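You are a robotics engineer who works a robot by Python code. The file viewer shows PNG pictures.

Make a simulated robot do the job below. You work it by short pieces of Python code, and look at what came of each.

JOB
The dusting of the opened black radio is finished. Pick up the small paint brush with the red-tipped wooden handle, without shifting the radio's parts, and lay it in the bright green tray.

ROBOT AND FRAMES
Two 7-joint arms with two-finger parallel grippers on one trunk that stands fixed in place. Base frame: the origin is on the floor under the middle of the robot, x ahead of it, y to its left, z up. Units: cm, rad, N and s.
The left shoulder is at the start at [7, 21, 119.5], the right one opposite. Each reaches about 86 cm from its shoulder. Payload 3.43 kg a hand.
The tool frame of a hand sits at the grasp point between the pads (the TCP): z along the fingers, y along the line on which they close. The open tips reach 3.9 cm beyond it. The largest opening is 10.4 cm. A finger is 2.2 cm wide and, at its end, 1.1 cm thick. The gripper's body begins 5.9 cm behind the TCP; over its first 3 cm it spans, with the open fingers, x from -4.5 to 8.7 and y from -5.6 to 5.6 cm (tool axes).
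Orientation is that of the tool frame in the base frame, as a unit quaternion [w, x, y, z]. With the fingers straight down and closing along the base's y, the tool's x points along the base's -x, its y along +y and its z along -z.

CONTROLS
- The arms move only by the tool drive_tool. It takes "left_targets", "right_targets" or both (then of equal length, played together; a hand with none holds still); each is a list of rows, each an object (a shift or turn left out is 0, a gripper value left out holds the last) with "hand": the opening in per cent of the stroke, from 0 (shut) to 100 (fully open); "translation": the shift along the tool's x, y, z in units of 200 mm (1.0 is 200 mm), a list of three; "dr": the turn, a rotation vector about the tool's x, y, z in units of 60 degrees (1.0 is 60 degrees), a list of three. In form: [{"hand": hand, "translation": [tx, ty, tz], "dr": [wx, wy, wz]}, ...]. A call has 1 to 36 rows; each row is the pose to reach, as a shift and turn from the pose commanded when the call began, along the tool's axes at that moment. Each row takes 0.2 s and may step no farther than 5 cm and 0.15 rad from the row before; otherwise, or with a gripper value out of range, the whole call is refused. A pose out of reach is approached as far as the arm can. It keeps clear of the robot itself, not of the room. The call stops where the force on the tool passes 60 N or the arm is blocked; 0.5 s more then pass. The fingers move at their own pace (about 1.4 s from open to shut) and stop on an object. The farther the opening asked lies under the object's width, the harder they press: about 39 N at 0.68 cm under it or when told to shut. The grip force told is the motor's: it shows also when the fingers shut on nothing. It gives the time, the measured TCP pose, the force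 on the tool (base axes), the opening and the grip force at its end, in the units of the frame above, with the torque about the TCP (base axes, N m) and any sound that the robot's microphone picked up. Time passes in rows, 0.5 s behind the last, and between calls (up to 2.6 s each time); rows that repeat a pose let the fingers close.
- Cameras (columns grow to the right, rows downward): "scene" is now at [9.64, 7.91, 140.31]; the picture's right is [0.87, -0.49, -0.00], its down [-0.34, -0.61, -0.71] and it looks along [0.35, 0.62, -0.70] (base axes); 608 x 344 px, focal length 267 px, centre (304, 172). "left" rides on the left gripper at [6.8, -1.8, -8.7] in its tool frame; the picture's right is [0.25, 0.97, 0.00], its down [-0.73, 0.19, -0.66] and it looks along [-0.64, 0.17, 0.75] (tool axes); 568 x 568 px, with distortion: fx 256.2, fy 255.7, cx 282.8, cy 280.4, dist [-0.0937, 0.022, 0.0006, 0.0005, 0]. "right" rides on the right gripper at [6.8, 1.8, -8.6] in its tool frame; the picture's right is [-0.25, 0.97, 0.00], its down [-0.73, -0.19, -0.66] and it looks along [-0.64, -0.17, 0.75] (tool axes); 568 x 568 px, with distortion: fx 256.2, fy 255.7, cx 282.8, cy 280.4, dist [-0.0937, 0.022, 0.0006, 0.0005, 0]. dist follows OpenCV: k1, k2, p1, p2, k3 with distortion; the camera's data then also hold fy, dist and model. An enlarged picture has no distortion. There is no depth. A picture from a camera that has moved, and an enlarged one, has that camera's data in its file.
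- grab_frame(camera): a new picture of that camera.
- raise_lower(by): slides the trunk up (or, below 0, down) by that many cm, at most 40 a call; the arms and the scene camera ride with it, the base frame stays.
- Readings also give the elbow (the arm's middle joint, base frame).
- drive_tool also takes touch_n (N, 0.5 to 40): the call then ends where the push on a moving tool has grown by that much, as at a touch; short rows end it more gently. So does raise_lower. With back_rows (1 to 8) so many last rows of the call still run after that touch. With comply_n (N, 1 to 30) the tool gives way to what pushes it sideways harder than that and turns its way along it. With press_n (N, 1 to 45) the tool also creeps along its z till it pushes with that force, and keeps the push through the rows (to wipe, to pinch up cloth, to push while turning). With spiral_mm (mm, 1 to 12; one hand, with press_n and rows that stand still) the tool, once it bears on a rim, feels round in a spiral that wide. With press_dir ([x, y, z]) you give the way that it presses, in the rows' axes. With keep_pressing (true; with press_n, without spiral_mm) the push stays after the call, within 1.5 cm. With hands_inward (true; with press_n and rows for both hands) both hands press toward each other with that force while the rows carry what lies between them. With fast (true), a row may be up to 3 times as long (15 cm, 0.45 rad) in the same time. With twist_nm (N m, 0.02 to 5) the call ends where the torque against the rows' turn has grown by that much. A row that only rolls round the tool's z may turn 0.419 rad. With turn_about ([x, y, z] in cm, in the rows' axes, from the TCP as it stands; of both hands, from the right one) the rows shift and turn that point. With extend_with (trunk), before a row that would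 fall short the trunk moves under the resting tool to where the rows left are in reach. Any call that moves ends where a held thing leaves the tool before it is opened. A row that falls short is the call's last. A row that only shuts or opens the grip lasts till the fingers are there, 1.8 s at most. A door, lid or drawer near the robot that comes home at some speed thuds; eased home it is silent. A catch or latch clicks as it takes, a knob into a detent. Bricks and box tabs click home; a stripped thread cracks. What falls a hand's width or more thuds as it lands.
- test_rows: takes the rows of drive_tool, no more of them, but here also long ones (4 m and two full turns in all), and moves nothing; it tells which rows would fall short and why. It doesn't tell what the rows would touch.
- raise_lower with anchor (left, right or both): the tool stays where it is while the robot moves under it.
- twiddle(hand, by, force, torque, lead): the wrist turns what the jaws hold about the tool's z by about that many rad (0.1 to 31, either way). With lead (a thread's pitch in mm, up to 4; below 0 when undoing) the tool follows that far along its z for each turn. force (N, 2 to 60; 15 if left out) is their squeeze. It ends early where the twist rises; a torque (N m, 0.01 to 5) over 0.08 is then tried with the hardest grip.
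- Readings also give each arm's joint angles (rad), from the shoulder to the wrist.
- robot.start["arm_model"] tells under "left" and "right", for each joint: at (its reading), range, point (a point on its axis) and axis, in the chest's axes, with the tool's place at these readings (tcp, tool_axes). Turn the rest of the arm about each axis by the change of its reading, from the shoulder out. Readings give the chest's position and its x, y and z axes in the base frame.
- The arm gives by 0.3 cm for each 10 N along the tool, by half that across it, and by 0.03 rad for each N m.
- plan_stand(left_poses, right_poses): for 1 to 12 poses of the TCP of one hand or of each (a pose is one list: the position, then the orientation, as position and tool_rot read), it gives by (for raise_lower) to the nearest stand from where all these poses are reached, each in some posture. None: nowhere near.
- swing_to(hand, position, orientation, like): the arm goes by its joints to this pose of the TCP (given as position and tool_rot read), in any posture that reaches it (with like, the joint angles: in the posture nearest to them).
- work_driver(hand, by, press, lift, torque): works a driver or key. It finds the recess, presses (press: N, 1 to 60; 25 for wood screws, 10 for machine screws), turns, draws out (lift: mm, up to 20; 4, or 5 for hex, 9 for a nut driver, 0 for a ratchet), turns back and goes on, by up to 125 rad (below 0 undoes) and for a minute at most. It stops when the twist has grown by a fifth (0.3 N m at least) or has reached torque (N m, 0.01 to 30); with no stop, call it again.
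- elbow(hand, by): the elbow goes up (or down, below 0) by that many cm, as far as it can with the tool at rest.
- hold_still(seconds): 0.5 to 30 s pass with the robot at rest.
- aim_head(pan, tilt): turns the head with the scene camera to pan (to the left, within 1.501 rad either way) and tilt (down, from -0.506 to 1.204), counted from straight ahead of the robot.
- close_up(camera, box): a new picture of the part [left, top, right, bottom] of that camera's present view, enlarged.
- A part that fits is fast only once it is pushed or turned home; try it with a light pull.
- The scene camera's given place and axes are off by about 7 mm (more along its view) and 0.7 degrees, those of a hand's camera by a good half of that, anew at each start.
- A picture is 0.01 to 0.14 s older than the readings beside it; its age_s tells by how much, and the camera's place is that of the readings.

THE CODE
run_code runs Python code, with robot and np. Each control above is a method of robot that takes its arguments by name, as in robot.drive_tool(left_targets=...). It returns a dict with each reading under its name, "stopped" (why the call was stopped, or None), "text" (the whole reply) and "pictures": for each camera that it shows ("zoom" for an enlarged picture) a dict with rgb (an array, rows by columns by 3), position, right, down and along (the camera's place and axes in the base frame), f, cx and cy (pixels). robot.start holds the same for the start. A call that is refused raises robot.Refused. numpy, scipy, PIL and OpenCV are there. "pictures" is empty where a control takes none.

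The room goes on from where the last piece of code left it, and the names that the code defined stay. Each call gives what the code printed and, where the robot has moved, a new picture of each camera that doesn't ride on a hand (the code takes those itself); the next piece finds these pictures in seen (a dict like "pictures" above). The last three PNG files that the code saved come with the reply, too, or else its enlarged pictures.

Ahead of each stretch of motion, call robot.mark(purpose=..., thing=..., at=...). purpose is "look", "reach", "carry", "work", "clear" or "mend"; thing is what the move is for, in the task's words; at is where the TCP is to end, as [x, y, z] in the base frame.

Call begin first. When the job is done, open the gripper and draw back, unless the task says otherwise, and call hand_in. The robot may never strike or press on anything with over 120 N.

Request:
begin()

```text
The code runs in /workdir/runs/start0.
clock: 0.0
left_position: [28.24, 40.5, 103.12]
left_tool_rot: [0.0, 0.0, 1.0, -0.001]
left_ft_force: [-0.6, 0.3, -0.5]
left_ft_torque: [-0.01, 0.0, -0.01]
left_opening: 10.41
left_grasp_force: 0.1
left_joint angles: [0.059, 2.152, -0.077, 2.454, -1.1, 0.351, 2.499]
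left_elbow: [8.83, 50.8, 138.9]
right_position: [30.86, 1.91, 104.35]
right_tool_rot: [0.0, 0.0, 1.0, 0.0]
right_ft_force: [-0.4, 0.6, -0.1]
right_ft_torque: [0.05, 0.05, 0.01]
right_opening: 10.4
right_grasp_force: 0.1
right_joint angles: [2.14, 0.054, -1.635, 2.283, -1.157, 0.398, -2.419]
right_elbow: [37.18, -19.95, 138.45]
trunk travel left (down, up): [-68.9, 25.1]
chest position: [0.17, 0.21, 119.42]
chest axes: [[1.0, 0.0004, -0.0026], [-0.0004, 1.0, -0.0019], [0.0026, 0.0019, 1.0]]
head pan, tilt: [1.061, 0.777]
at 0 s; pictures: scene
```

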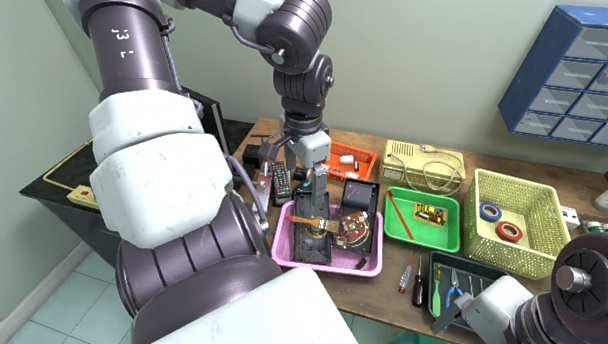

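```python
from PIL import Image
import json
print(robot.start.keys())
print(robot.start['arm_model'])
def save(p,name,scale=1):
    im=Image.fromarray(np.asarray(p['rgb']).astype(np.uint8))
    if scale!=1: im=im.resize((int(im.width*scale),int(im.height*scale)),Image.LANCZOS)
    im.save(name)
def meta(p): return {k:v for k,v in p.items() if k!='rgb'}
S0=robot.start['pictures']['scene']; print(meta(S0))
z=robot.close_up(camera='scene',box=[265,165,475,290])['pictures']['zoom']; Z0=z; print(meta(z),z['rgb'].shape); save(z,'z0.png')
L0=robot.grab_frame(camera='left')['pictures']['left']; print(meta(L0)); save(L0,'l0.png',2)
R0=robot.grab_frame(camera='right')['pictures']['right']; print(meta(R0)); save(R0,'r0.png',2)
```

```text
dict_keys(['stopped', 'text', 'clock', 'left_position', 'left_tool_rot', 'left_ft_force', 'left_ft_torque', 'left_opening', 'left_grasp_force', 'left_joint angles', 'left_elbow', 'right_position', 'right_tool_rot', 'right_ft_force', 'right_ft_torque', 'right_opening', 'right_grasp_force', 'right_joint angles', 'right_elbow', 'trunk travel left (down, up)', 'chest position', 'chest axes', 'head pan, tilt', 'pictures', 'arm_model'])
{'left': {'at': [0.06004, 2.15199, -0.07749, 2.45428, -1.09903, 0.34994, 2.49914], 'range': [[-1.15192, 2.96706], [-0.40143, 2.56563], [-2.56563, 2.56563], [0.03491, 2.51327], [-1.46608, 1.46608], [-2.00713, 2.00713], [-3.00197, 3.00197]], 'point': [[6.69, 13.65, 0.07], [6.69, 20.72, 0.08], [6.33, 29.61, 5.94], [8.5, 50.49, 19.59], [25.51, 38.4, 11.13], [27.62, 39.98, 4.03], [27.63, 39.99, -1.47]], 'axis': [[0.0, -1.0, -0.0019], [0.998, -0.0001, 0.0625], [0.0343, -0.8347, -0.5496], [-0.0252, 0.549, -0.8354], [-0.7505, -0.5624, -0.3469], [-0.5997, 0.8002, 0.0], [-0.0035, -0.0026, 1.0]], 'slides': [False, False, False, False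, False, False, False], 'tcp': [27.69, 40.03, -15.92], 'tool_axes': [[-1.0, -0.0006, -0.0035], [-0.0006, 1.0, 0.0026], [0.0035, 0.0026, -1.0]]}, 'right': {'at': [2.13942, 0.0548, -1.63468, 2.28341, -1.15698, 0.39828, -2.4185], 'range': [[-1.15192, 2.96706], [-0.40143, 2.56563], [-2.56563, 2.56563], [0.03491, 2.51327], [-1.46608, 1.46608], [-2.00713, 2.00713], [-3.00197, 3.00197]], 'point': [[6.69, -14.11, 0.01], [6.69, -21.18, 0.0], [15.64, -21.78, 5.75], [36.77, -20.15, 19.1], [27.96, -0.66, 12.04], [30.19, 1.31, 5.08], [30.22, 1.34, -0.42]], 'axis': [[0.0, -1.0, -0.0019], [0.5406, 0.0016, -0.8413], [0.84, -0.0559, 0.5396], [-0.5365, 0.0622, 0.8416], [0.6883, 0.6093, 0.3937], [-0.6628, 0.7488, -0.0001], [0.0048, 0.0042, -1.0]], 'slides': [False, False, False, False, False, False, False], 'tcp': [30.29, 1.4, -14.87], 'tool_axes': [[-1.0, -0.0015, -0.0048], [-0.0015, 1.0, 0.0042], [0.0048, 0.0042, -1.0]]}}
{'position': array([  9.64,   7.91, 140.31]), 'right': array([ 0.8727, -0.4883, -0.0013]), 'down': array([-0.344 , -0.613 , -0.7113]), 'along': array([ 0.3465,  0.6212, -0.7029]), 'f': 267.3, 'cx': 304.0, 'cy': 172.0, 'age_s': 0.038}
{'position': array([  9.64,   7.91, 140.31]), 'right': array([ 0.8727, -0.4883, -0.0013]), 'down': array([-0.344 , -0.613 , -0.7113]), 'along': array([ 0.3465,  0.6212, -0.7029]), 'f': 735.5, 'cx': 122.4, 'cy': 19.3, 'age_s': 0.038} (344, 608, 3)
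{'position': array([ 21.39,  38.63, 111.79]), 'right': array([-2.529e-01,  9.674e-01, -8.000e-04]), 'down': array([0.7312, 0.1916, 0.6547]), 'along': array([ 0.6335,  0.165 , -0.7559]), 'f': 256.2, 'cx': 282.8, 'cy': 280.4, 'fy': 255.7, 'dist': array([-0.0937,  0.022 ,  0.0006,  0.0005,  0.    ]), 'model': 'radial', 'age_s': 0.047}
{'position': array([ 24.02,   3.47, 113.12]), 'right': array([2.521e-01, 9.677e-01, 7.000e-04]), 'down': array([ 0.7302, -0.1907,  0.6561]), 'along': array([ 0.6351, -0.1649, -0.7547]), 'f': 256.2, 'cx': 282.8, 'cy': 280.4, 'fy': 255.7, 'dist': array([-0.0937,  0.022 ,  0.0006,  0.0005,  0.    ]), 'model': 'radial', 'age_s': 0.039}
at 0 s; pictures: z0.png, l0.png, r0.png
```

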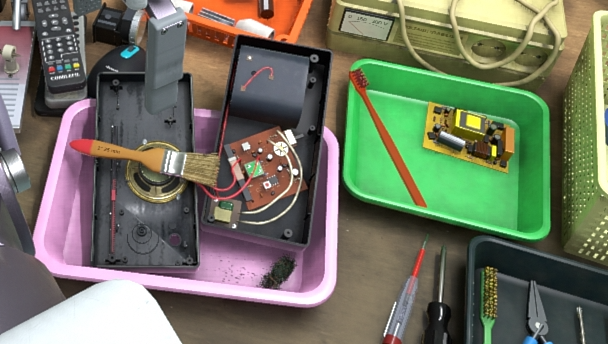

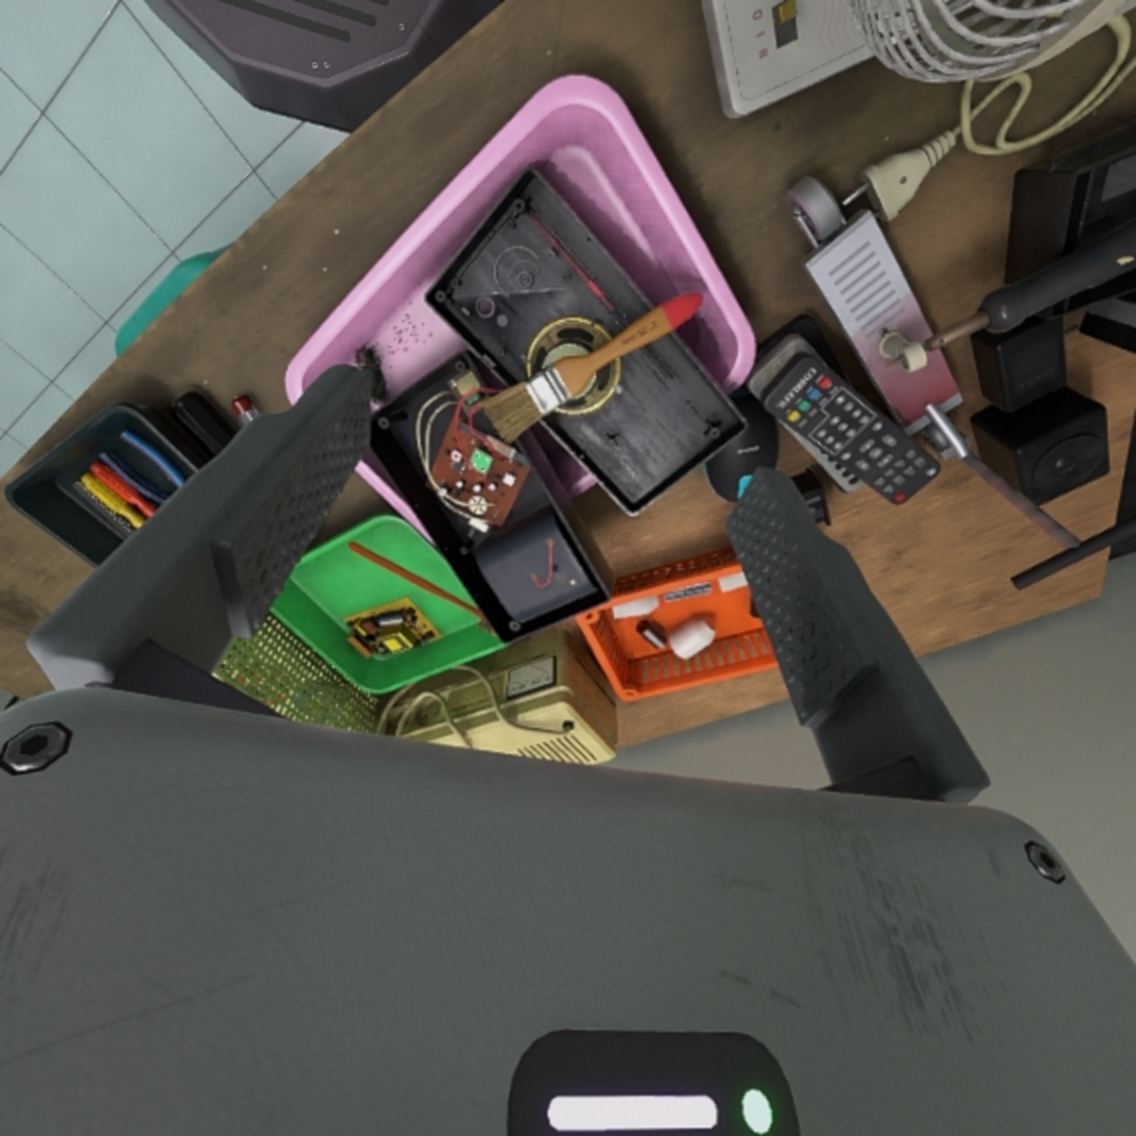

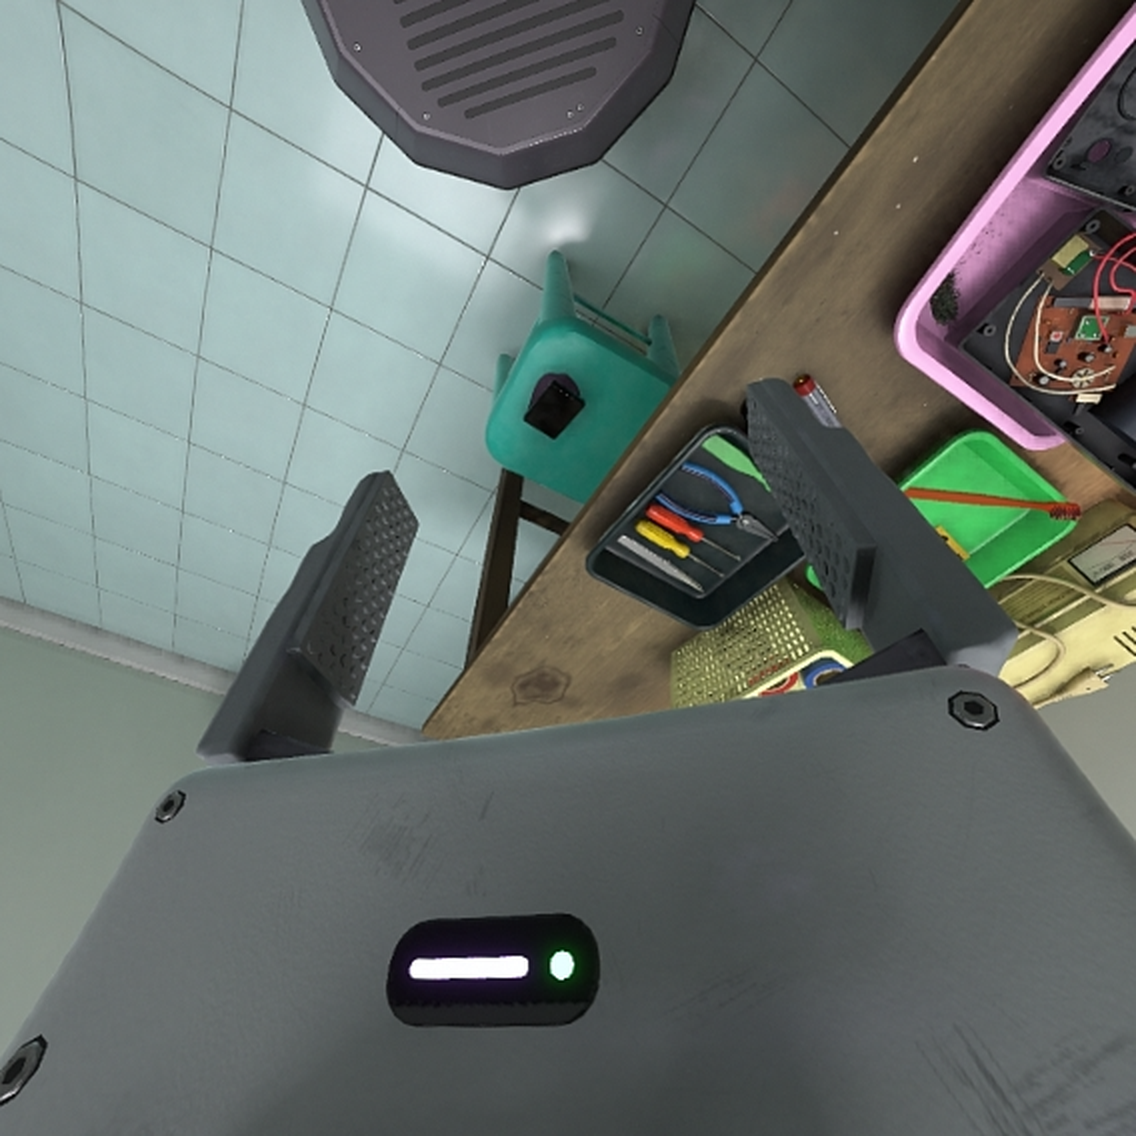

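```python
Z1=robot.close_up(camera='scene',box=[275,195,365,246])['pictures']['zoom']; print(meta(Z1),Z1['rgb'].shape); save(Z1,'z1.png',2)
Z2=robot.close_up(camera='left',box=[225,115,365,255])['pictures']['zoom']; print(meta(Z2),Z2['rgb'].shape); save(Z2,'z2.png',2)
Z3=robot.close_up(camera='scene',box=[355,180,490,257])['pictures']['zoom']; print(meta(Z3),Z3['rgb'].shape); save(Z3,'z3.png',2)
```

```text
{'position': array([  9.64,   7.91, 140.31]), 'right': array([ 0.8727, -0.4883, -0.0013]), 'down': array([-0.344 , -0.613 , -0.7113]), 'along': array([ 0.3465,  0.6212, -0.7029]), 'f': 1802.8, 'cx': 196.1, 'cy': -155.1, 'age_s': 0.038} (344, 608, 3)
{'position': array([ 21.39,  38.63, 111.79]), 'right': array([-2.529e-01,  9.674e-01, -8.000e-04]), 'down': array([0.7312, 0.1916, 0.6547]), 'along': array([ 0.6335,  0.165 , -0.7559]), 'f': 979.8, 'cx': 234.8, 'cy': 665.3, 'age_s': 0.047} (568, 568, 3)
{'position': array([  9.64,   7.91, 140.31]), 'right': array([ 0.8727, -0.4883, -0.0013]), 'down': array([-0.344 , -0.613 , -0.7113]), 'along': array([ 0.3465,  0.6212, -0.7029]), 'f': 1194.1, 'cx': -225.4, 'cy': -35.7, 'age_s': 0.038} (344, 608, 3)
at 0 s; pictures: z1.png, z2.png, z3.png
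```

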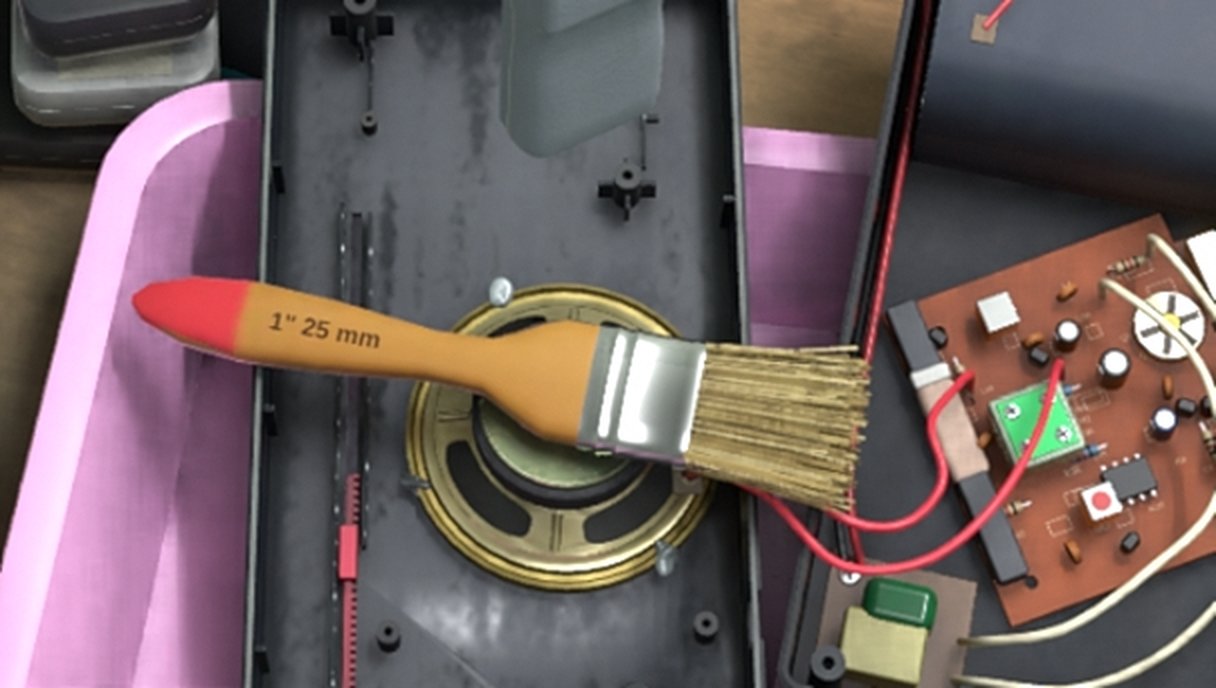

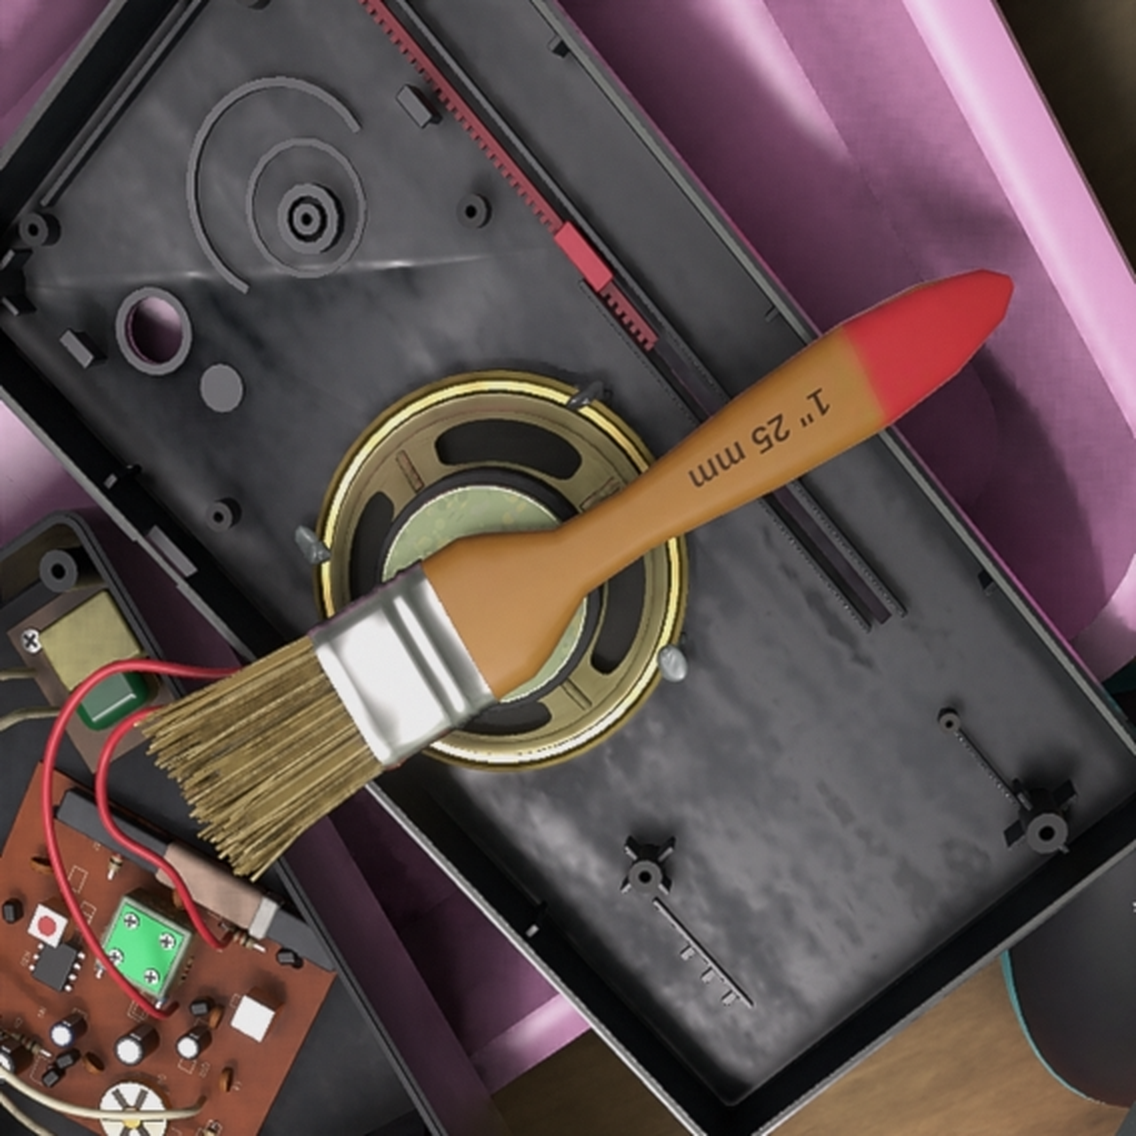

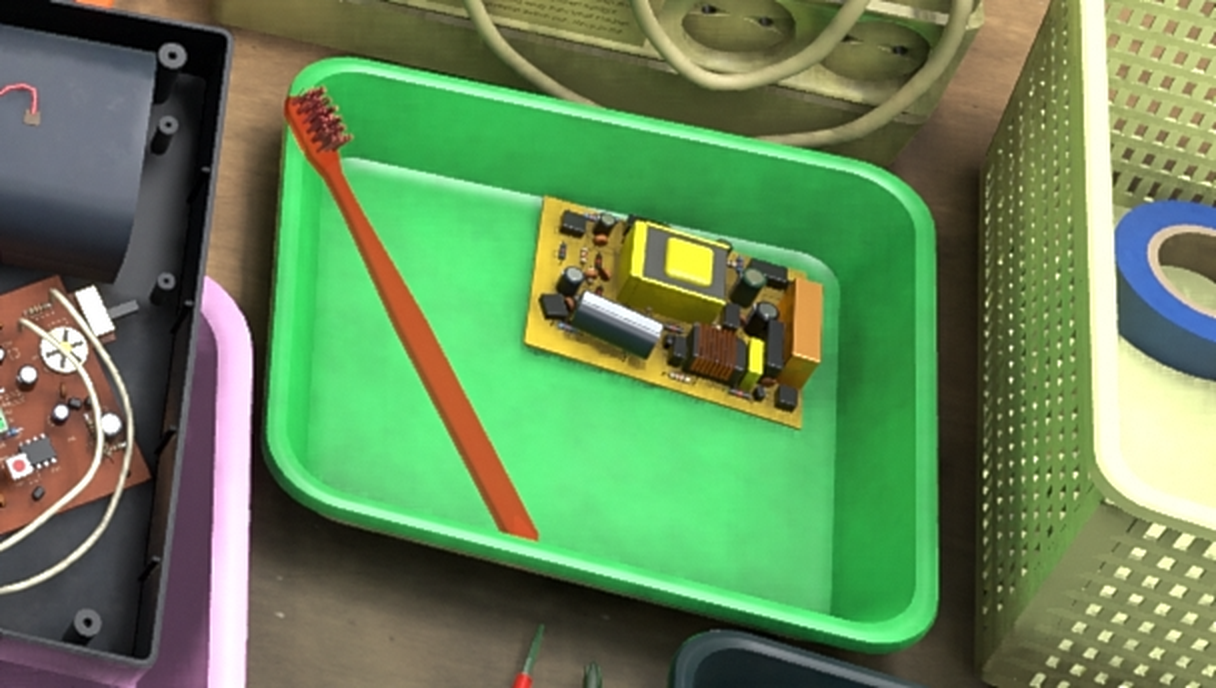

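```python
import cv2
np.set_printoptions(precision=2,suppress=True)
def ray(p,u,v,s=1):
    u=(u+0.5)/s-0.5; v=(v+0.5)/s-0.5
    if 'dist' in p and p['dist'] is not None:
        K=np.array([[p['f'],0,p['cx']],[0,p.get('fy',p['f']),p['cy']],[0,0,1.]])
        x,y=cv2.undistortPoints(np.array([[[u,v]]],float),K,np.array(p['dist'],float))[0,0]
    else: x=(u-p['cx'])/p['f']; y=(v-p['cy'])/p['f']
    d=x*np.array(p['right'])+y*np.array(p['down'])+np.array(p['along'])
    return np.array(p['position'],float),d/np.linalg.norm(d)
def tri(*rs):
    A=np.zeros((3,3));b=np.zeros(3)
    for o,d in rs:
        M=np.eye(3)-np.outer(d,d);A+=M;b+=M@o
    X=np.linalg.solve(A,b)
    return X,[round(float(np.linalg.norm(np.cross(X-o,d))),2) for o,d in rs]
def atz(r,z): o,d=r; return o+d*(z-o[2])/d[2]
def proj(p,X,s=1):
    X=np.atleast_2d(X)-np.array(p['position']); c=np.stack([X@p['right'],X@p['down'],X@p['along']],1)
    K=np.array([[p['f'],0,p['cx']],[0,p.get('fy',p['f']),p['cy']],[0,0,1.]])
    uv=cv2.projectPoints(c,np.zeros(3),np.zeros(3),K,np.array(p.get('dist',np.zeros(5)),float))[0][:,0]
    return (uv+0.5)*s-0.5
pts={'tip':((133,300),(1012,281)),'red_far':((250,281),(886,427)),'red_near':((236,358),(843,326)),
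'ferr_far':((602,325),(497,699)),'ferr_near':((579,440),(423,563)),'ferr2_far':((706,345),(388,767)),'ferr2_near':((686,460),(312,634)),
'br_far':((866,348),(252,878)),'br_near':((848,508),(140,725)),
'glue1':((501,290),(673,663)),'glue2':((665,557),(312,544)),'post':((627,175),(645,877)),'post2':((368,122),(948,720)),'post3':((388,634),(472,210)),'post4':((706,624),(220,515)),'redbtn':((1101,500),(47,926)),'post5':((827,663),(57,570)),'mm':((379,341),(693,478)),'one':((276,322),(820,402))}
P={}
for k,(a,b) in pts.items():
    P[k],e=tri(ray(Z1,*a,2),ray(Z2,*b,2)); print(k,P[k],e)
Z4=robot.close_up(camera='left',box=[125,235,265,375])['pictures']['zoom']; save(Z4,'z4.png',2)
Z5=robot.close_up(camera='right',box=[395,180,555,340])['pictures']['zoom']; save(Z5,'z5.png',2)
```

```text
tip [26.1  47.95 80.64] [0.12, 0.12]
red_far [28.21 46.77 81.33] [0.16, 0.16]
red_near [27.33 45.87 80.39] [0.11, 0.11]
ferr_far [33.56 42.25 81.7 ] [0.09, 0.09]
ferr_near [32.1  40.67 80.83] [0.08, 0.08]
ferr2_far [35.07 40.83 81.76] [0.1, 0.1]
ferr2_near [33.6  39.22 80.94] [0.07, 0.07]
br_far [37.51 39.06 82.07] [0.01, 0.01]
br_near [35.73 36.79 81.  ] [0.1, 0.1]
glue1 [33.04 45.18 79.67] [0.09, 0.09]
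glue2 [33.16 38.96 78.22] [0.09, 0.09]
post [36.29 45.65 80.94] [0.1, 0.1]
post2 [32.46 49.72 80.55] [0.11, 0.11]
post3 [27.73 40.35 77.78] [0.13, 0.13]
post4 [33.12 37.38 78.08] [0.1, 0.1]
redbtn [41.11 35.54 78.88] [0.09, 0.09]
post5 [34.22 34.99 79.31] [0.11, 0.11]
mm [29.66 44.24 81.38] [0.09, 0.09]
one [28.2  45.73 81.2 ] [0.12, 0.12]
at 0 s; pictures: z4.png, z5.png
```

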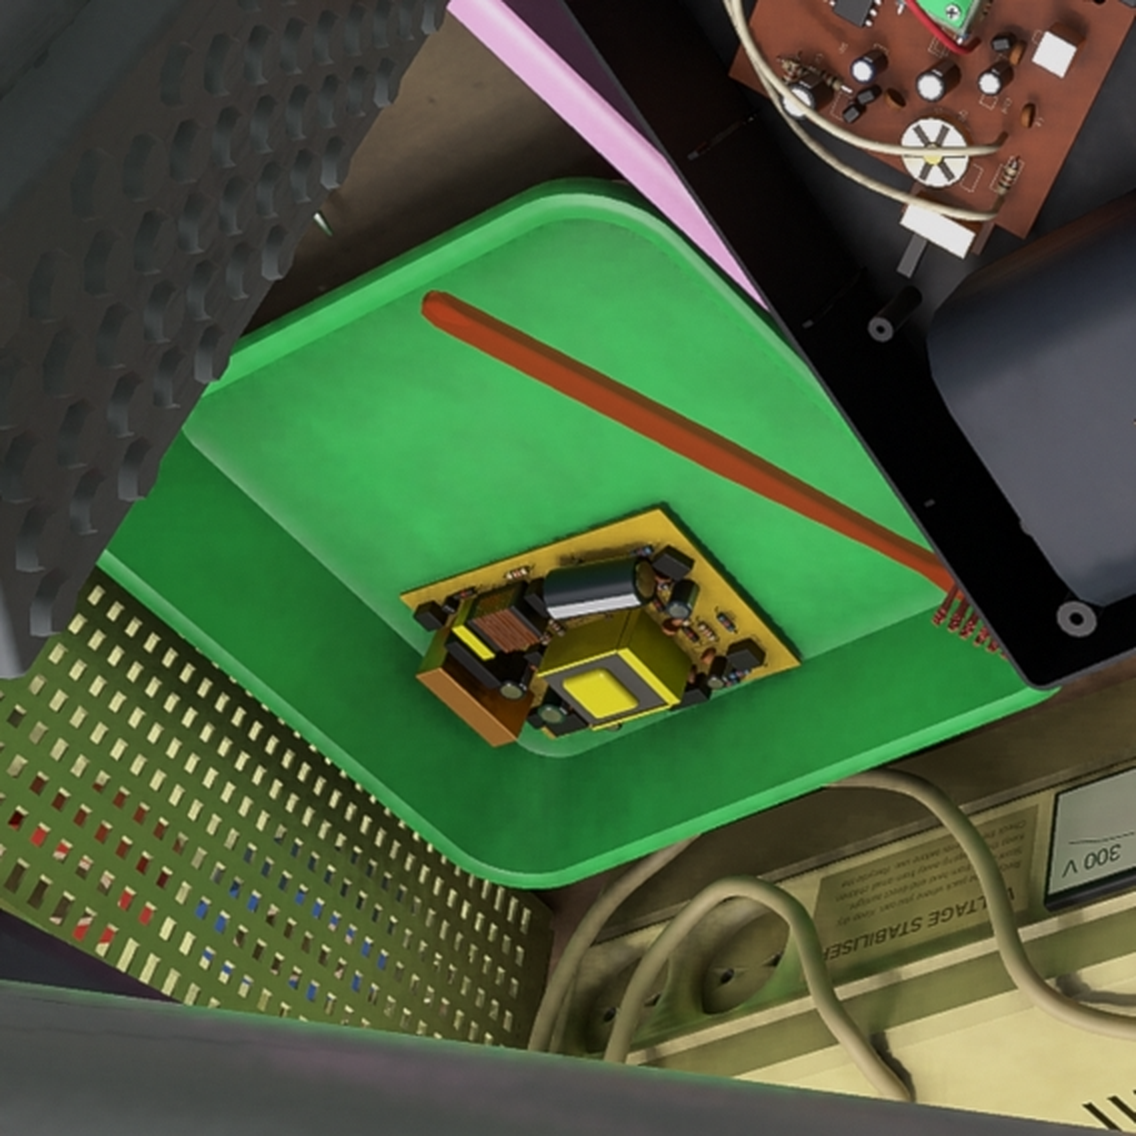

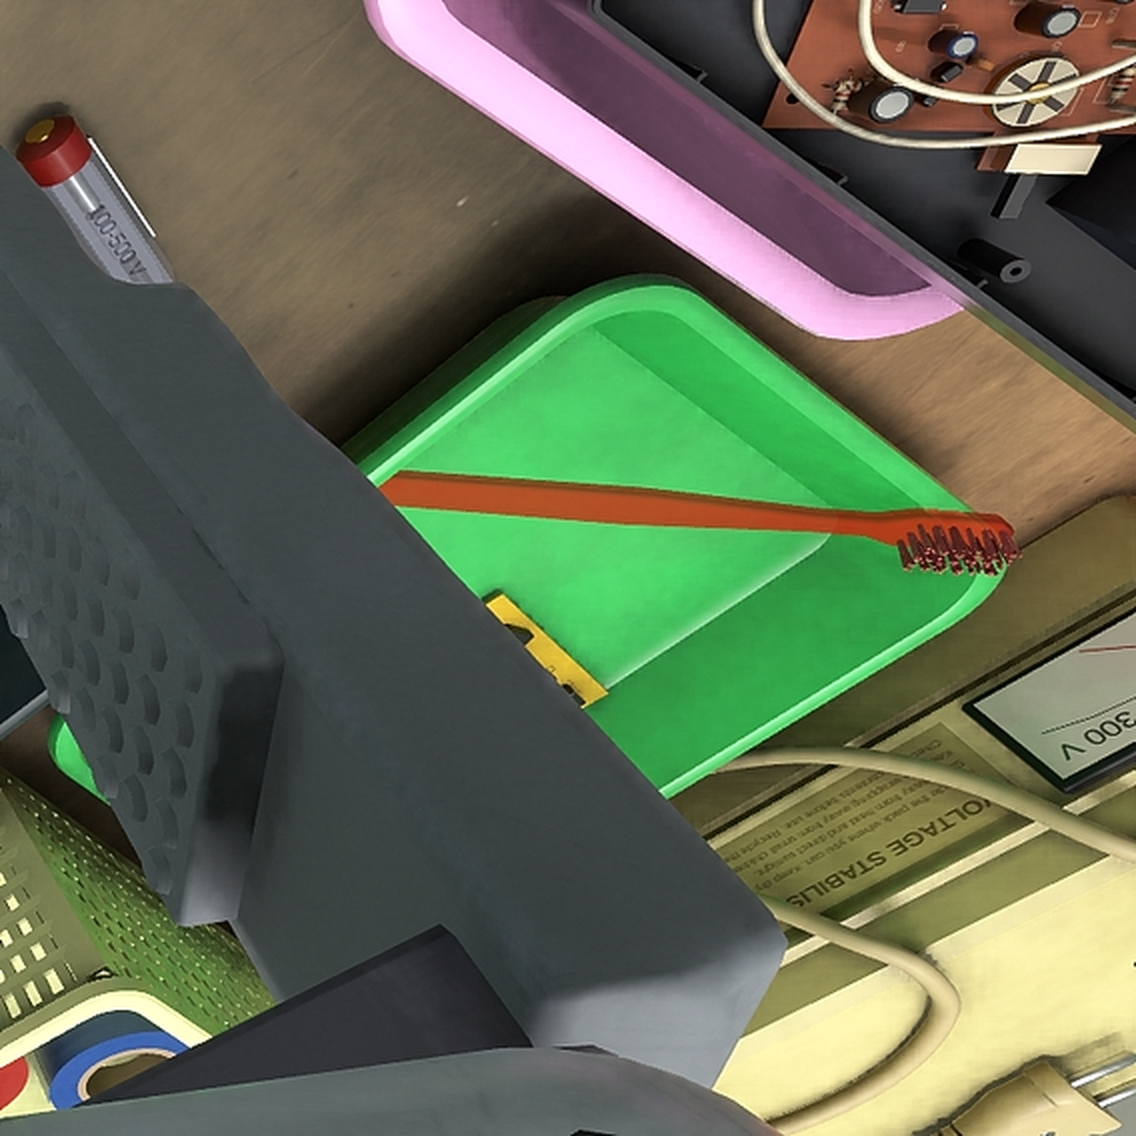

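```python
T={'pcb_nl':((526,344),(664,504),(499,592)),'pcb_fl':((545,196),(803,665),(608,693)),'pcb_nr':((801,428),(401,596),None),
'post':((166,282),(880,329),(1015,270)),'post_c':((172,55),(1076,618),None),'wheel':((65,350),(934,153),(1037,91)),'tb_end':((524,545),(428,303),None),'tb_head':((292,100),None,(1010,525)),
'hs1':((821,362),(416,678),None),'hs2':((822,282),(498,745),None),'trafo':((689,260),(598,694),None),'sd_tip':((541,626),(330,233),None)}
for k,(a,b,c) in T.items():
    rs=[ray(Z3,*a,2)]+([ray(Z4,*b,2)] if b else [])+([ray(Z5,*c,2)] if c else [])
    P[k],e=tri(*rs); print(k,P[k],e, tri(*rs[1:]) if len(rs)==3 else '', tri(*rs[:2]) if len(rs)==3 else '')
def ortho(p,z,x0,x1,y0,y1,res=30):
    xs=np.arange(x0,x1,1/res); ys=np.arange(y1,y0,-1/res)
    X,Y=np.meshgrid(xs,ys); W=np.stack([X,Y,np.full_like(X,z)],-1).reshape(-1,3)
    uv=proj(p,W).reshape(X.shape+(2,)).astype(np.float32)
    im=cv2.remap(np.ascontiguousarray(p['rgb']).astype(np.uint8),uv[...,0],uv[...,1],cv2.INTER_CUBIC)
    for x in range(int(x0),int(x1)+1):
        if x%5==0: cv2.line(im,(int((x-x0)*res),0),(int((x-x0)*res),im.shape[0]),(255,255,255),1); cv2.putText(im,str(x),(int((x-x0)*res)+2,14),0,0.5,(255,255,0),1)
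    for y in range(int(y0),int(y1)+1):
        if y%5==0: cv2.line(im,(0,int((y1-y)*res)),(im.shape[1],int((y1-y)*res)),(255,255,255),1); cv2.putText(im,str(y),(2,int((y1-y)*res)-2),0,0.5,(255,255,0),1)
    return im
for i,zz in enumerate([78,79,80]):
    ims=[ortho(p,zz,42,76,8,42,15) for p in (Z3,Z4,Z5)]
    Image.fromarray(np.hstack(ims)).save(f'o{i}.png')
```

```text
pcb_nl [61.32 32.44 74.31] [0.7, 0.24, 0.52] (array([61.85, 32.19, 73.96]), [0.08, 0.08]) (array([59.86, 32.5 , 75.85]), [0.05, 0.05])
pcb_fl [66.51 36.68 74.53] [0.71, 0.32, 0.53] (array([67.15, 36.5 , 74.17]), [0.16, 0.16]) (array([64.77, 36.58, 76.2 ]), [0.11, 0.11])
pcb_nr [65.06 25.89 75.91] [0.09, 0.09]  
post [48.96 37.54 79.85] [0.72, 0.29, 0.48] (array([49.34, 37.29, 79.61]), [0.05, 0.05]) (array([47.57, 37.35, 81.59]), [0.08, 0.08])
post_c [50.99 42.26 85.24] [0.03, 0.03]  
wheel [45.61 37.96 78.01] [0.68, 0.28, 0.45] (array([45.92, 37.7 , 77.78]), [0.01, 0.01]) (array([44.37, 37.74, 79.8 ]), [0.09, 0.09])
tb_end [53.95 26.96 76.42] [0.08, 0.08]  
tb_head [60.63 44.25 75.88] [0.26, 0.26]  
hs1 [66.12 26.8  77.65] [0.11, 0.11]  
hs2 [68.67 28.91 77.59] [0.04, 0.04]  
trafo [65.36 31.55 77.88] [0.05, 0.05]  
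sd_tip [52.54 24.8  76.24] [0.1, 0.1]
at 0 s; pictures: o0.png, o1.png, o2.png
```

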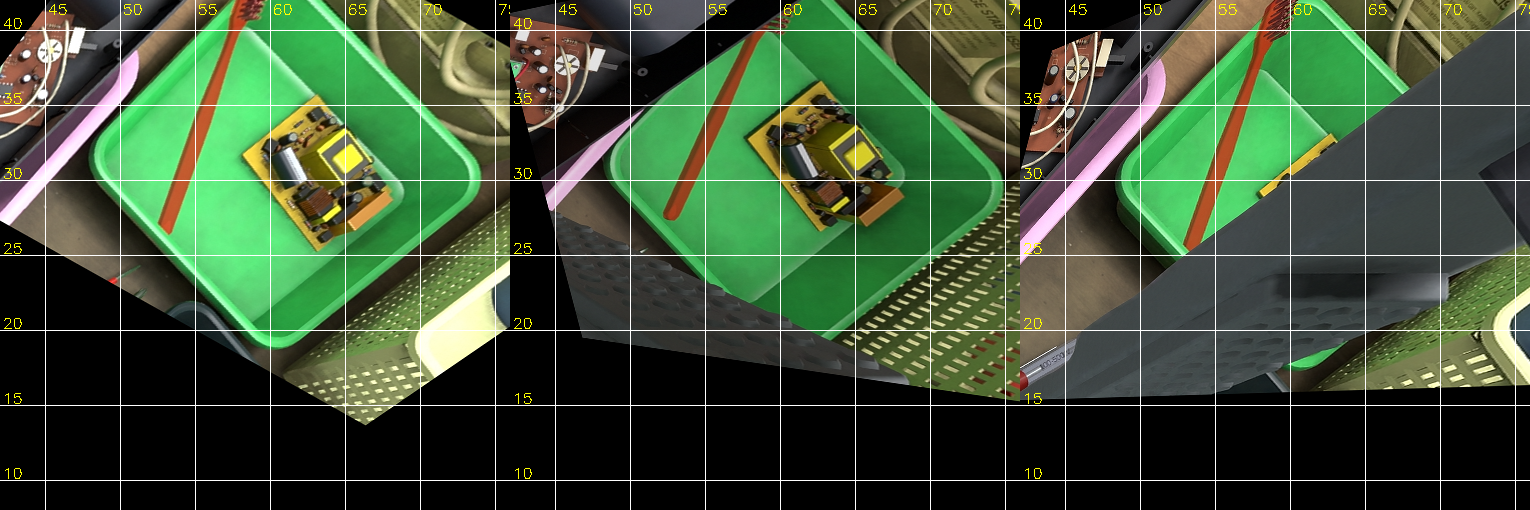

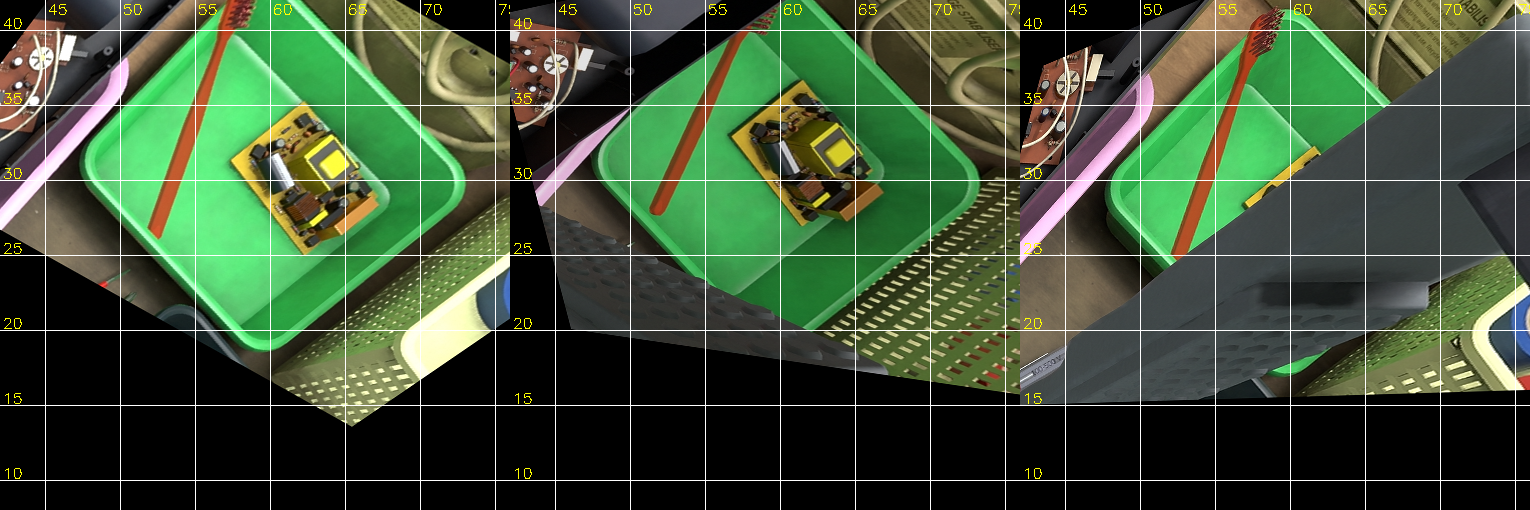

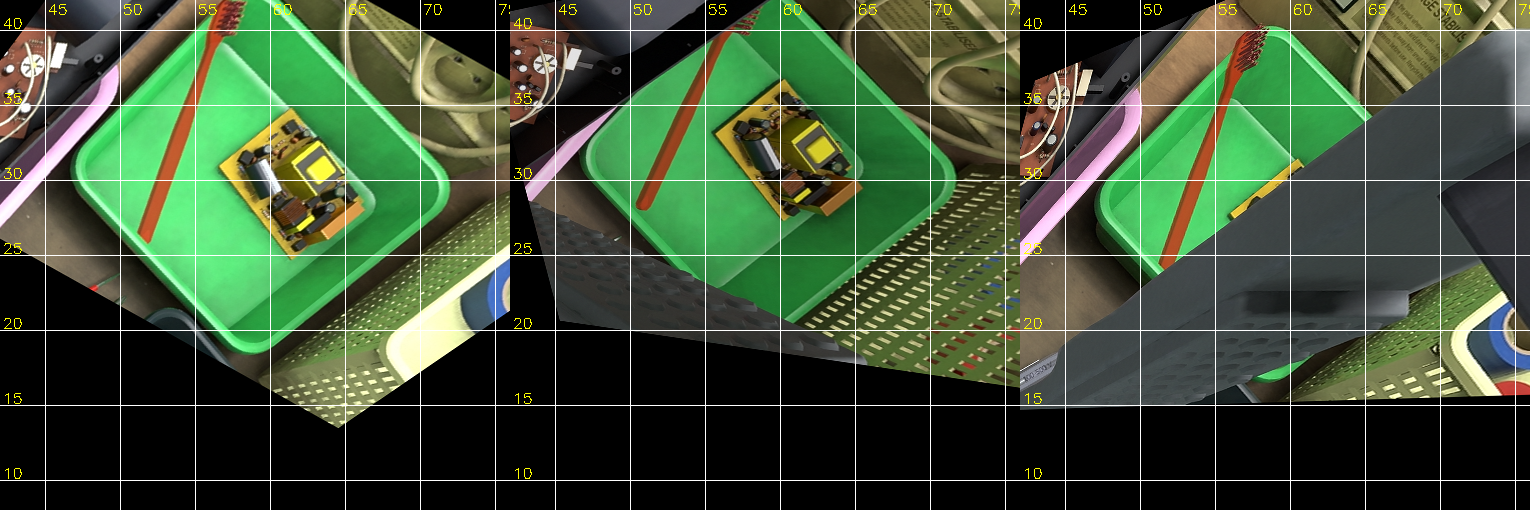

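```python
Z6=robot.close_up(camera='right',box=[428,60,568,200])['pictures']['zoom']; save(Z6,'z6.png',2)
Z7=robot.close_up(camera='left',box=[115,90,275,250])['pictures']['zoom']; save(Z7,'z7.png',2)
Z8=robot.close_up(camera='scene',box=[285,215,435,300])['pictures']['zoom']; save(Z8,'z8.png',2)
```

```text
at 0 s; pictures: z6.png, z7.png, z8.png
```

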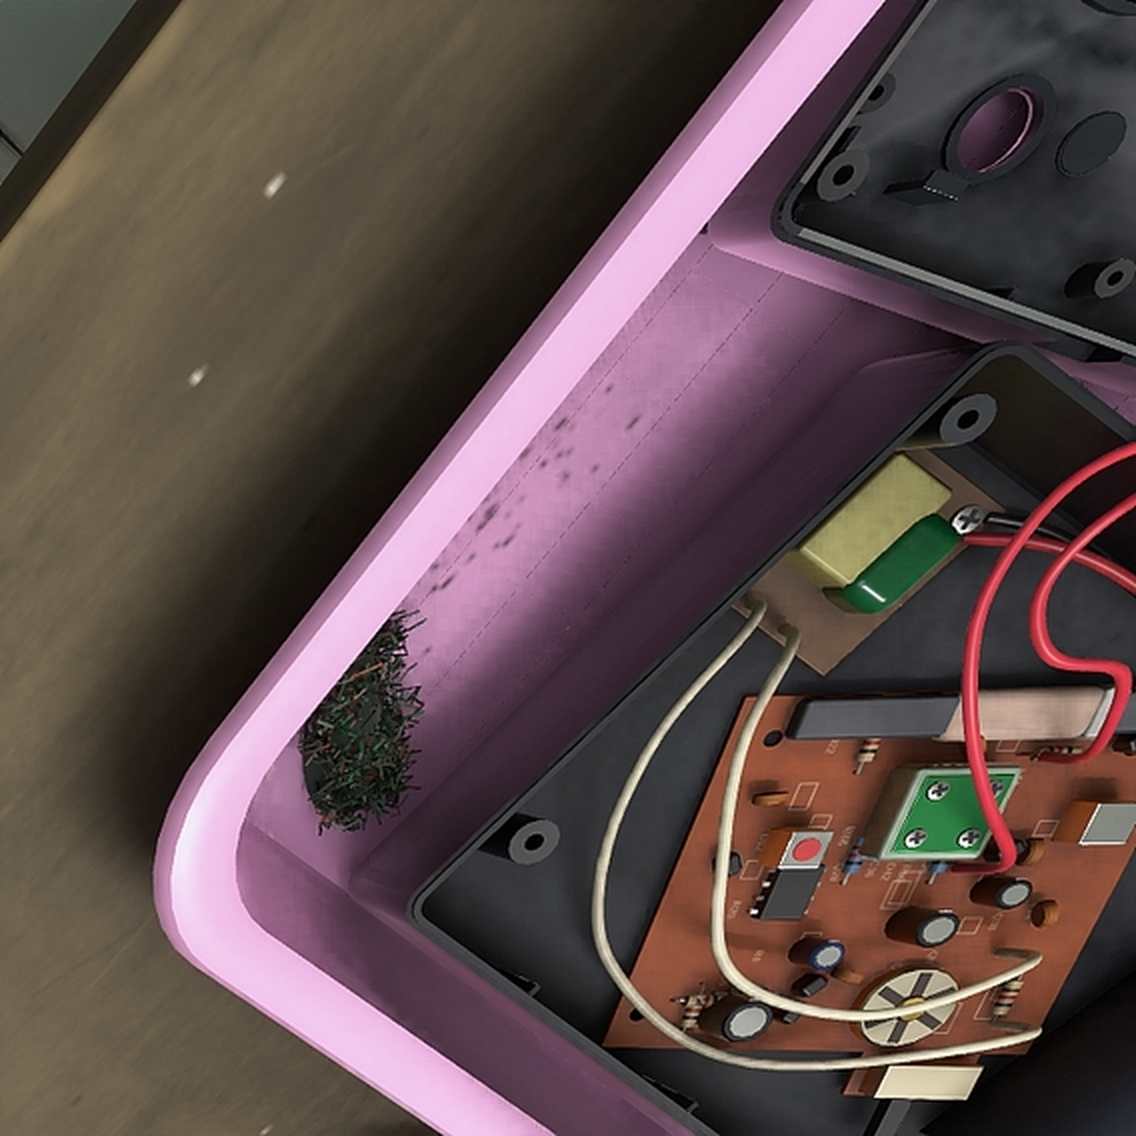

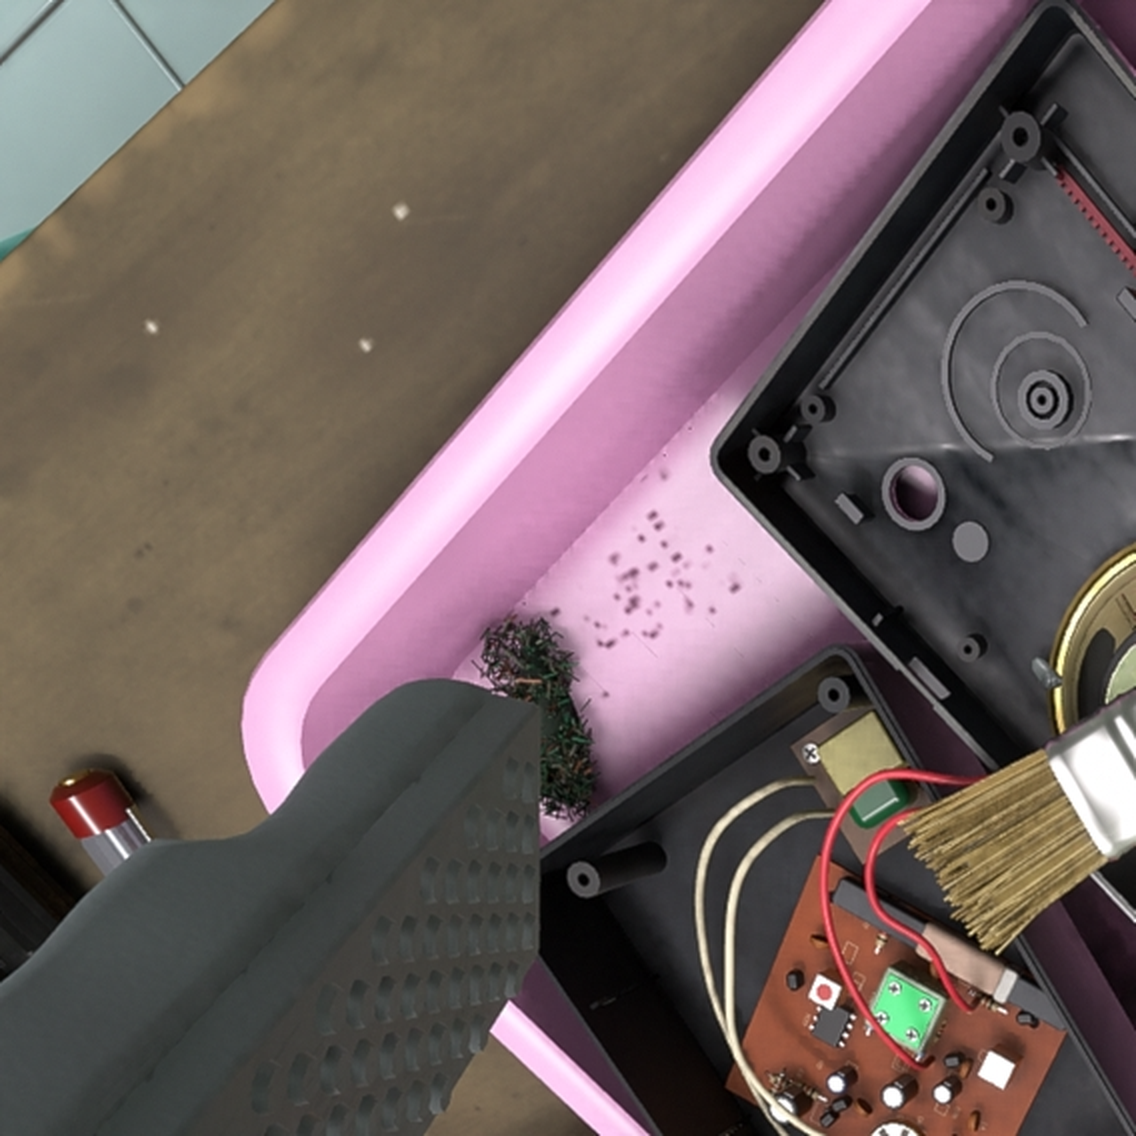

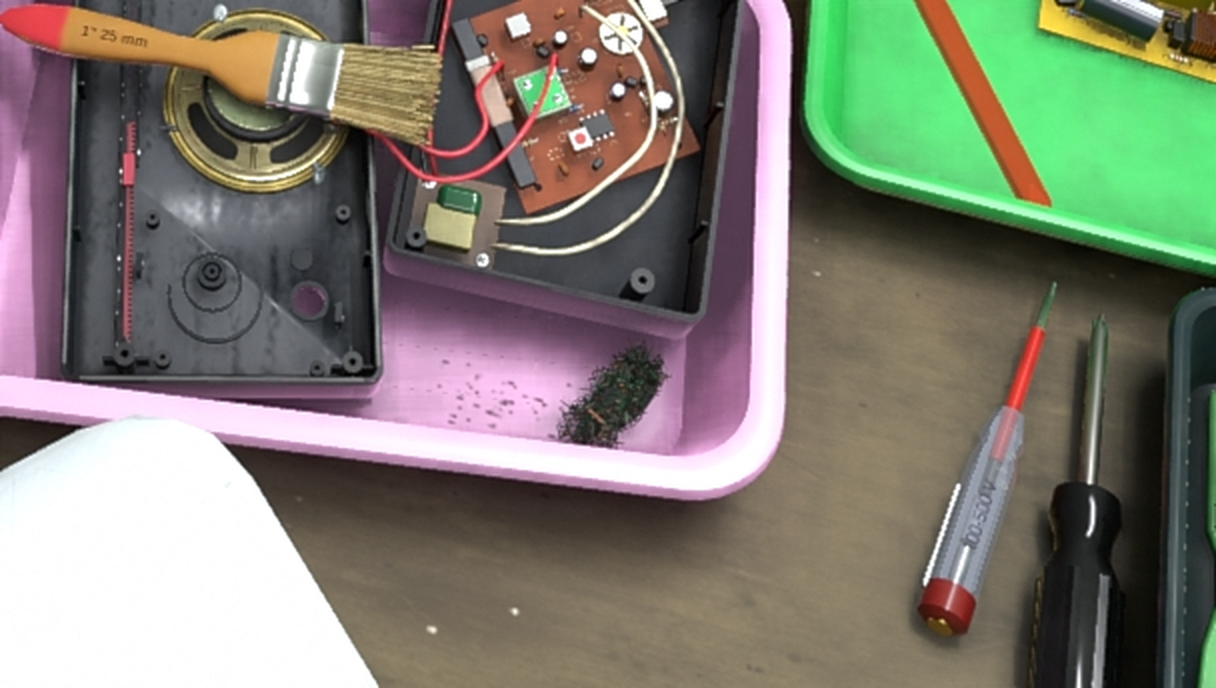

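```python
from scipy.spatial.transform import Rotation as Rot
from scipy.optimize import least_squares
OBS=[] # (name, cam, pic, u, v, scale)
def add(k,cam,p,uv,s=2):
    if uv is not None: OBS.append((k,cam,p,uv[0],uv[1],s))
for k,(a,b) in pts.items():
    if k in('glue1','glue2','post','post2','post3','post4','redbtn','post5','mm','one','tip'):
        add('a_'+k,'scene',Z1,a); add('a_'+k,'left',Z2,b)
for k,(a,b,c) in T.items():
    if k not in('tb_head','tb_end'):
        add(k,'scene',Z3,a); add(k,'left',Z4,b); add(k,'right',Z5,c)
U={'s1':((432,630),(401,211),(274,185)),'s2':((514,611),(365,345),(197,376)),'a_post5':((416,236),(833,694),(968,419)),'p6':((642,280),(583,879),(534,842)),
'scr':((429,184),(811,752),(968,519)),'a_redbtn':((581,138),(824,992),(806,849)),'a_post4':((343,213),(970,648),(1114,278)),'p7':((352,362),(764,454),(843,176)),'p8':((123,355),(1020,135),None),'disc':((301,258),(970,541),(1091,144)),'spot':((534,371),(734,587),(632,422)),'pcbc':((699,152),(725,1083),(605,1045))}
for k,(a,b,c) in U.items():
    if k=='spot': a=None
    add(k,'scene',Z8,a); add(k,'left',Z7,b); add(k,'right',Z6,c)
add('s3','scene',Z8,(817,273)); add('s3','right',Z5,(461,203))
CAMS=['scene','left','right']
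def corr(p,e):
    B=np.stack([p['right'],p['down'],p['along']],1); q=dict(p)
    B2=B@Rot.from_rotvec(e[3:6]).as_matrix()
    q['position']=np.array(p['position'])+B@e[:3]; q['right'],q['down'],q['along']=B2.T
    return q
SIG={'scene':[.45,.45,.7,.008,.008,.008],'left':[.25,.25,.35,.0045,.0045,.0045],'right':[.25,.25,.35,.0045,.0045,.0045]}
def BA(extra=None):
    names=sorted(set(o[0] for o in OBS))
    loc=[]
    for k,c,p,u,v,s in OBS:
        o,d=ray(p,u,v,s); B=np.stack([p['right'],p['down'],p['along']],1); loc.append((names.index(k),CAMS.index(c),o,B,np.linalg.solve(B,d)))
    X0=np.array([tri(*[ray(p,u,v,s) for k,c,p,u,v,s in OBS if k==n])[0] for n in names])
    sig=np.concatenate([SIG[c] for c in CAMS])
    def res(x):
        E=x[:18].reshape(3,6); X=x[18:].reshape(-1,3); Rm=[Rot.from_rotvec(e[3:]).as_matrix() for e in E]; r=[]
        for i,c,o,B,dl in loc:
            oo=o+B@E[c,:3]; d=B@Rm[c]@dl; w=X[i]-oo; w/=np.linalg.norm(w); r.append(np.cross(w,d)/0.0012)
        r=np.concatenate(r+[x[:18]/sig])
        if extra: r=np.concatenate([r,extra(dict(zip(names,X)))])
        return r
    s=least_squares(res,np.concatenate([np.zeros(18),X0.ravel()]),loss='soft_l1',f_scale=2)
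    r=s.fun[:3*len(loc)].reshape(-1,3); print('rms',np.sqrt((r**2).sum(1).mean()),'max',np.linalg.norm(r,axis=1).max(),OBS[np.linalg.norm(r,axis=1).argmax()][:2])
    return dict(zip(CAMS,s.x[:18].reshape(3,6))),dict(zip(names,s.x[18:].reshape(-1,3)))
ex=lambda X:[(X['s1'][2]-X['s3'][2])/0.05,(X['s2'][2]-X['s3'][2])/0.05]
E,X=BA(ex)
for c in CAMS: print(c,E[c][:3],np.degrees(E[c][3:]))
for k in X: print(k,X[k])
```

```text
rms 1.409686611219585 max 11.562667014497864 ('scr', 'scene')
scene [ 0.51  0.24 -0.73] [-0.04  0.01 -0.22]
left [0.   0.04 0.37] [ 0.11 -0.03 -0.04]
right [ 0.07 -0.11 -0.53] [-0.03  0.08  0.08]
a_glue1 [33.86 45.5  77.95]
a_glue2 [33.93 39.   76.63]
a_mm [30.33 44.5  79.78]
a_one [28.82 46.05 79.58]
a_post [37.28 46.02 79.22]
a_post2 [33.33 50.32 78.69]
a_post3 [28.3  40.41 76.2 ]
a_post4 [33.85 37.36 76.61]
a_post5 [35.02 34.88 77.84]
a_redbtn [42.15 35.45 77.37]
a_tip [26.63 48.33 79.03]
disc [32.05 36.97 75.72]
hs1 [67.88 26.48 76.25]
hs2 [70.5  28.64 76.16]
p6 [40.46 30.05 77.78]
p7 [31.37 32.85 76.24]
p8 [25.19 36.68 76.  ]
pcb_fl [66.53 36.58 74.67]
pcb_nl [61.36 32.35 74.41]
pcb_nr [66.78 25.53 74.45]
pcbc [45.61 33.33 76.9 ]
post [48.84 37.36 80.16]
post_c [52.4  42.46 83.89]
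s1 [29.55 25.35 73.86]
s2 [32.05 24.57 73.87]
s3 [47.75 28.83 73.87]
scr [36.03 34.72 78.78]
sd_tip [53.88 24.38 74.79]
spot [34.68 32.13 74.26]
trafo [67.11 31.37 76.43]
wheel [45.47 37.75 78.38]
at 0 s; pictures: none, as the robot has not moved
```

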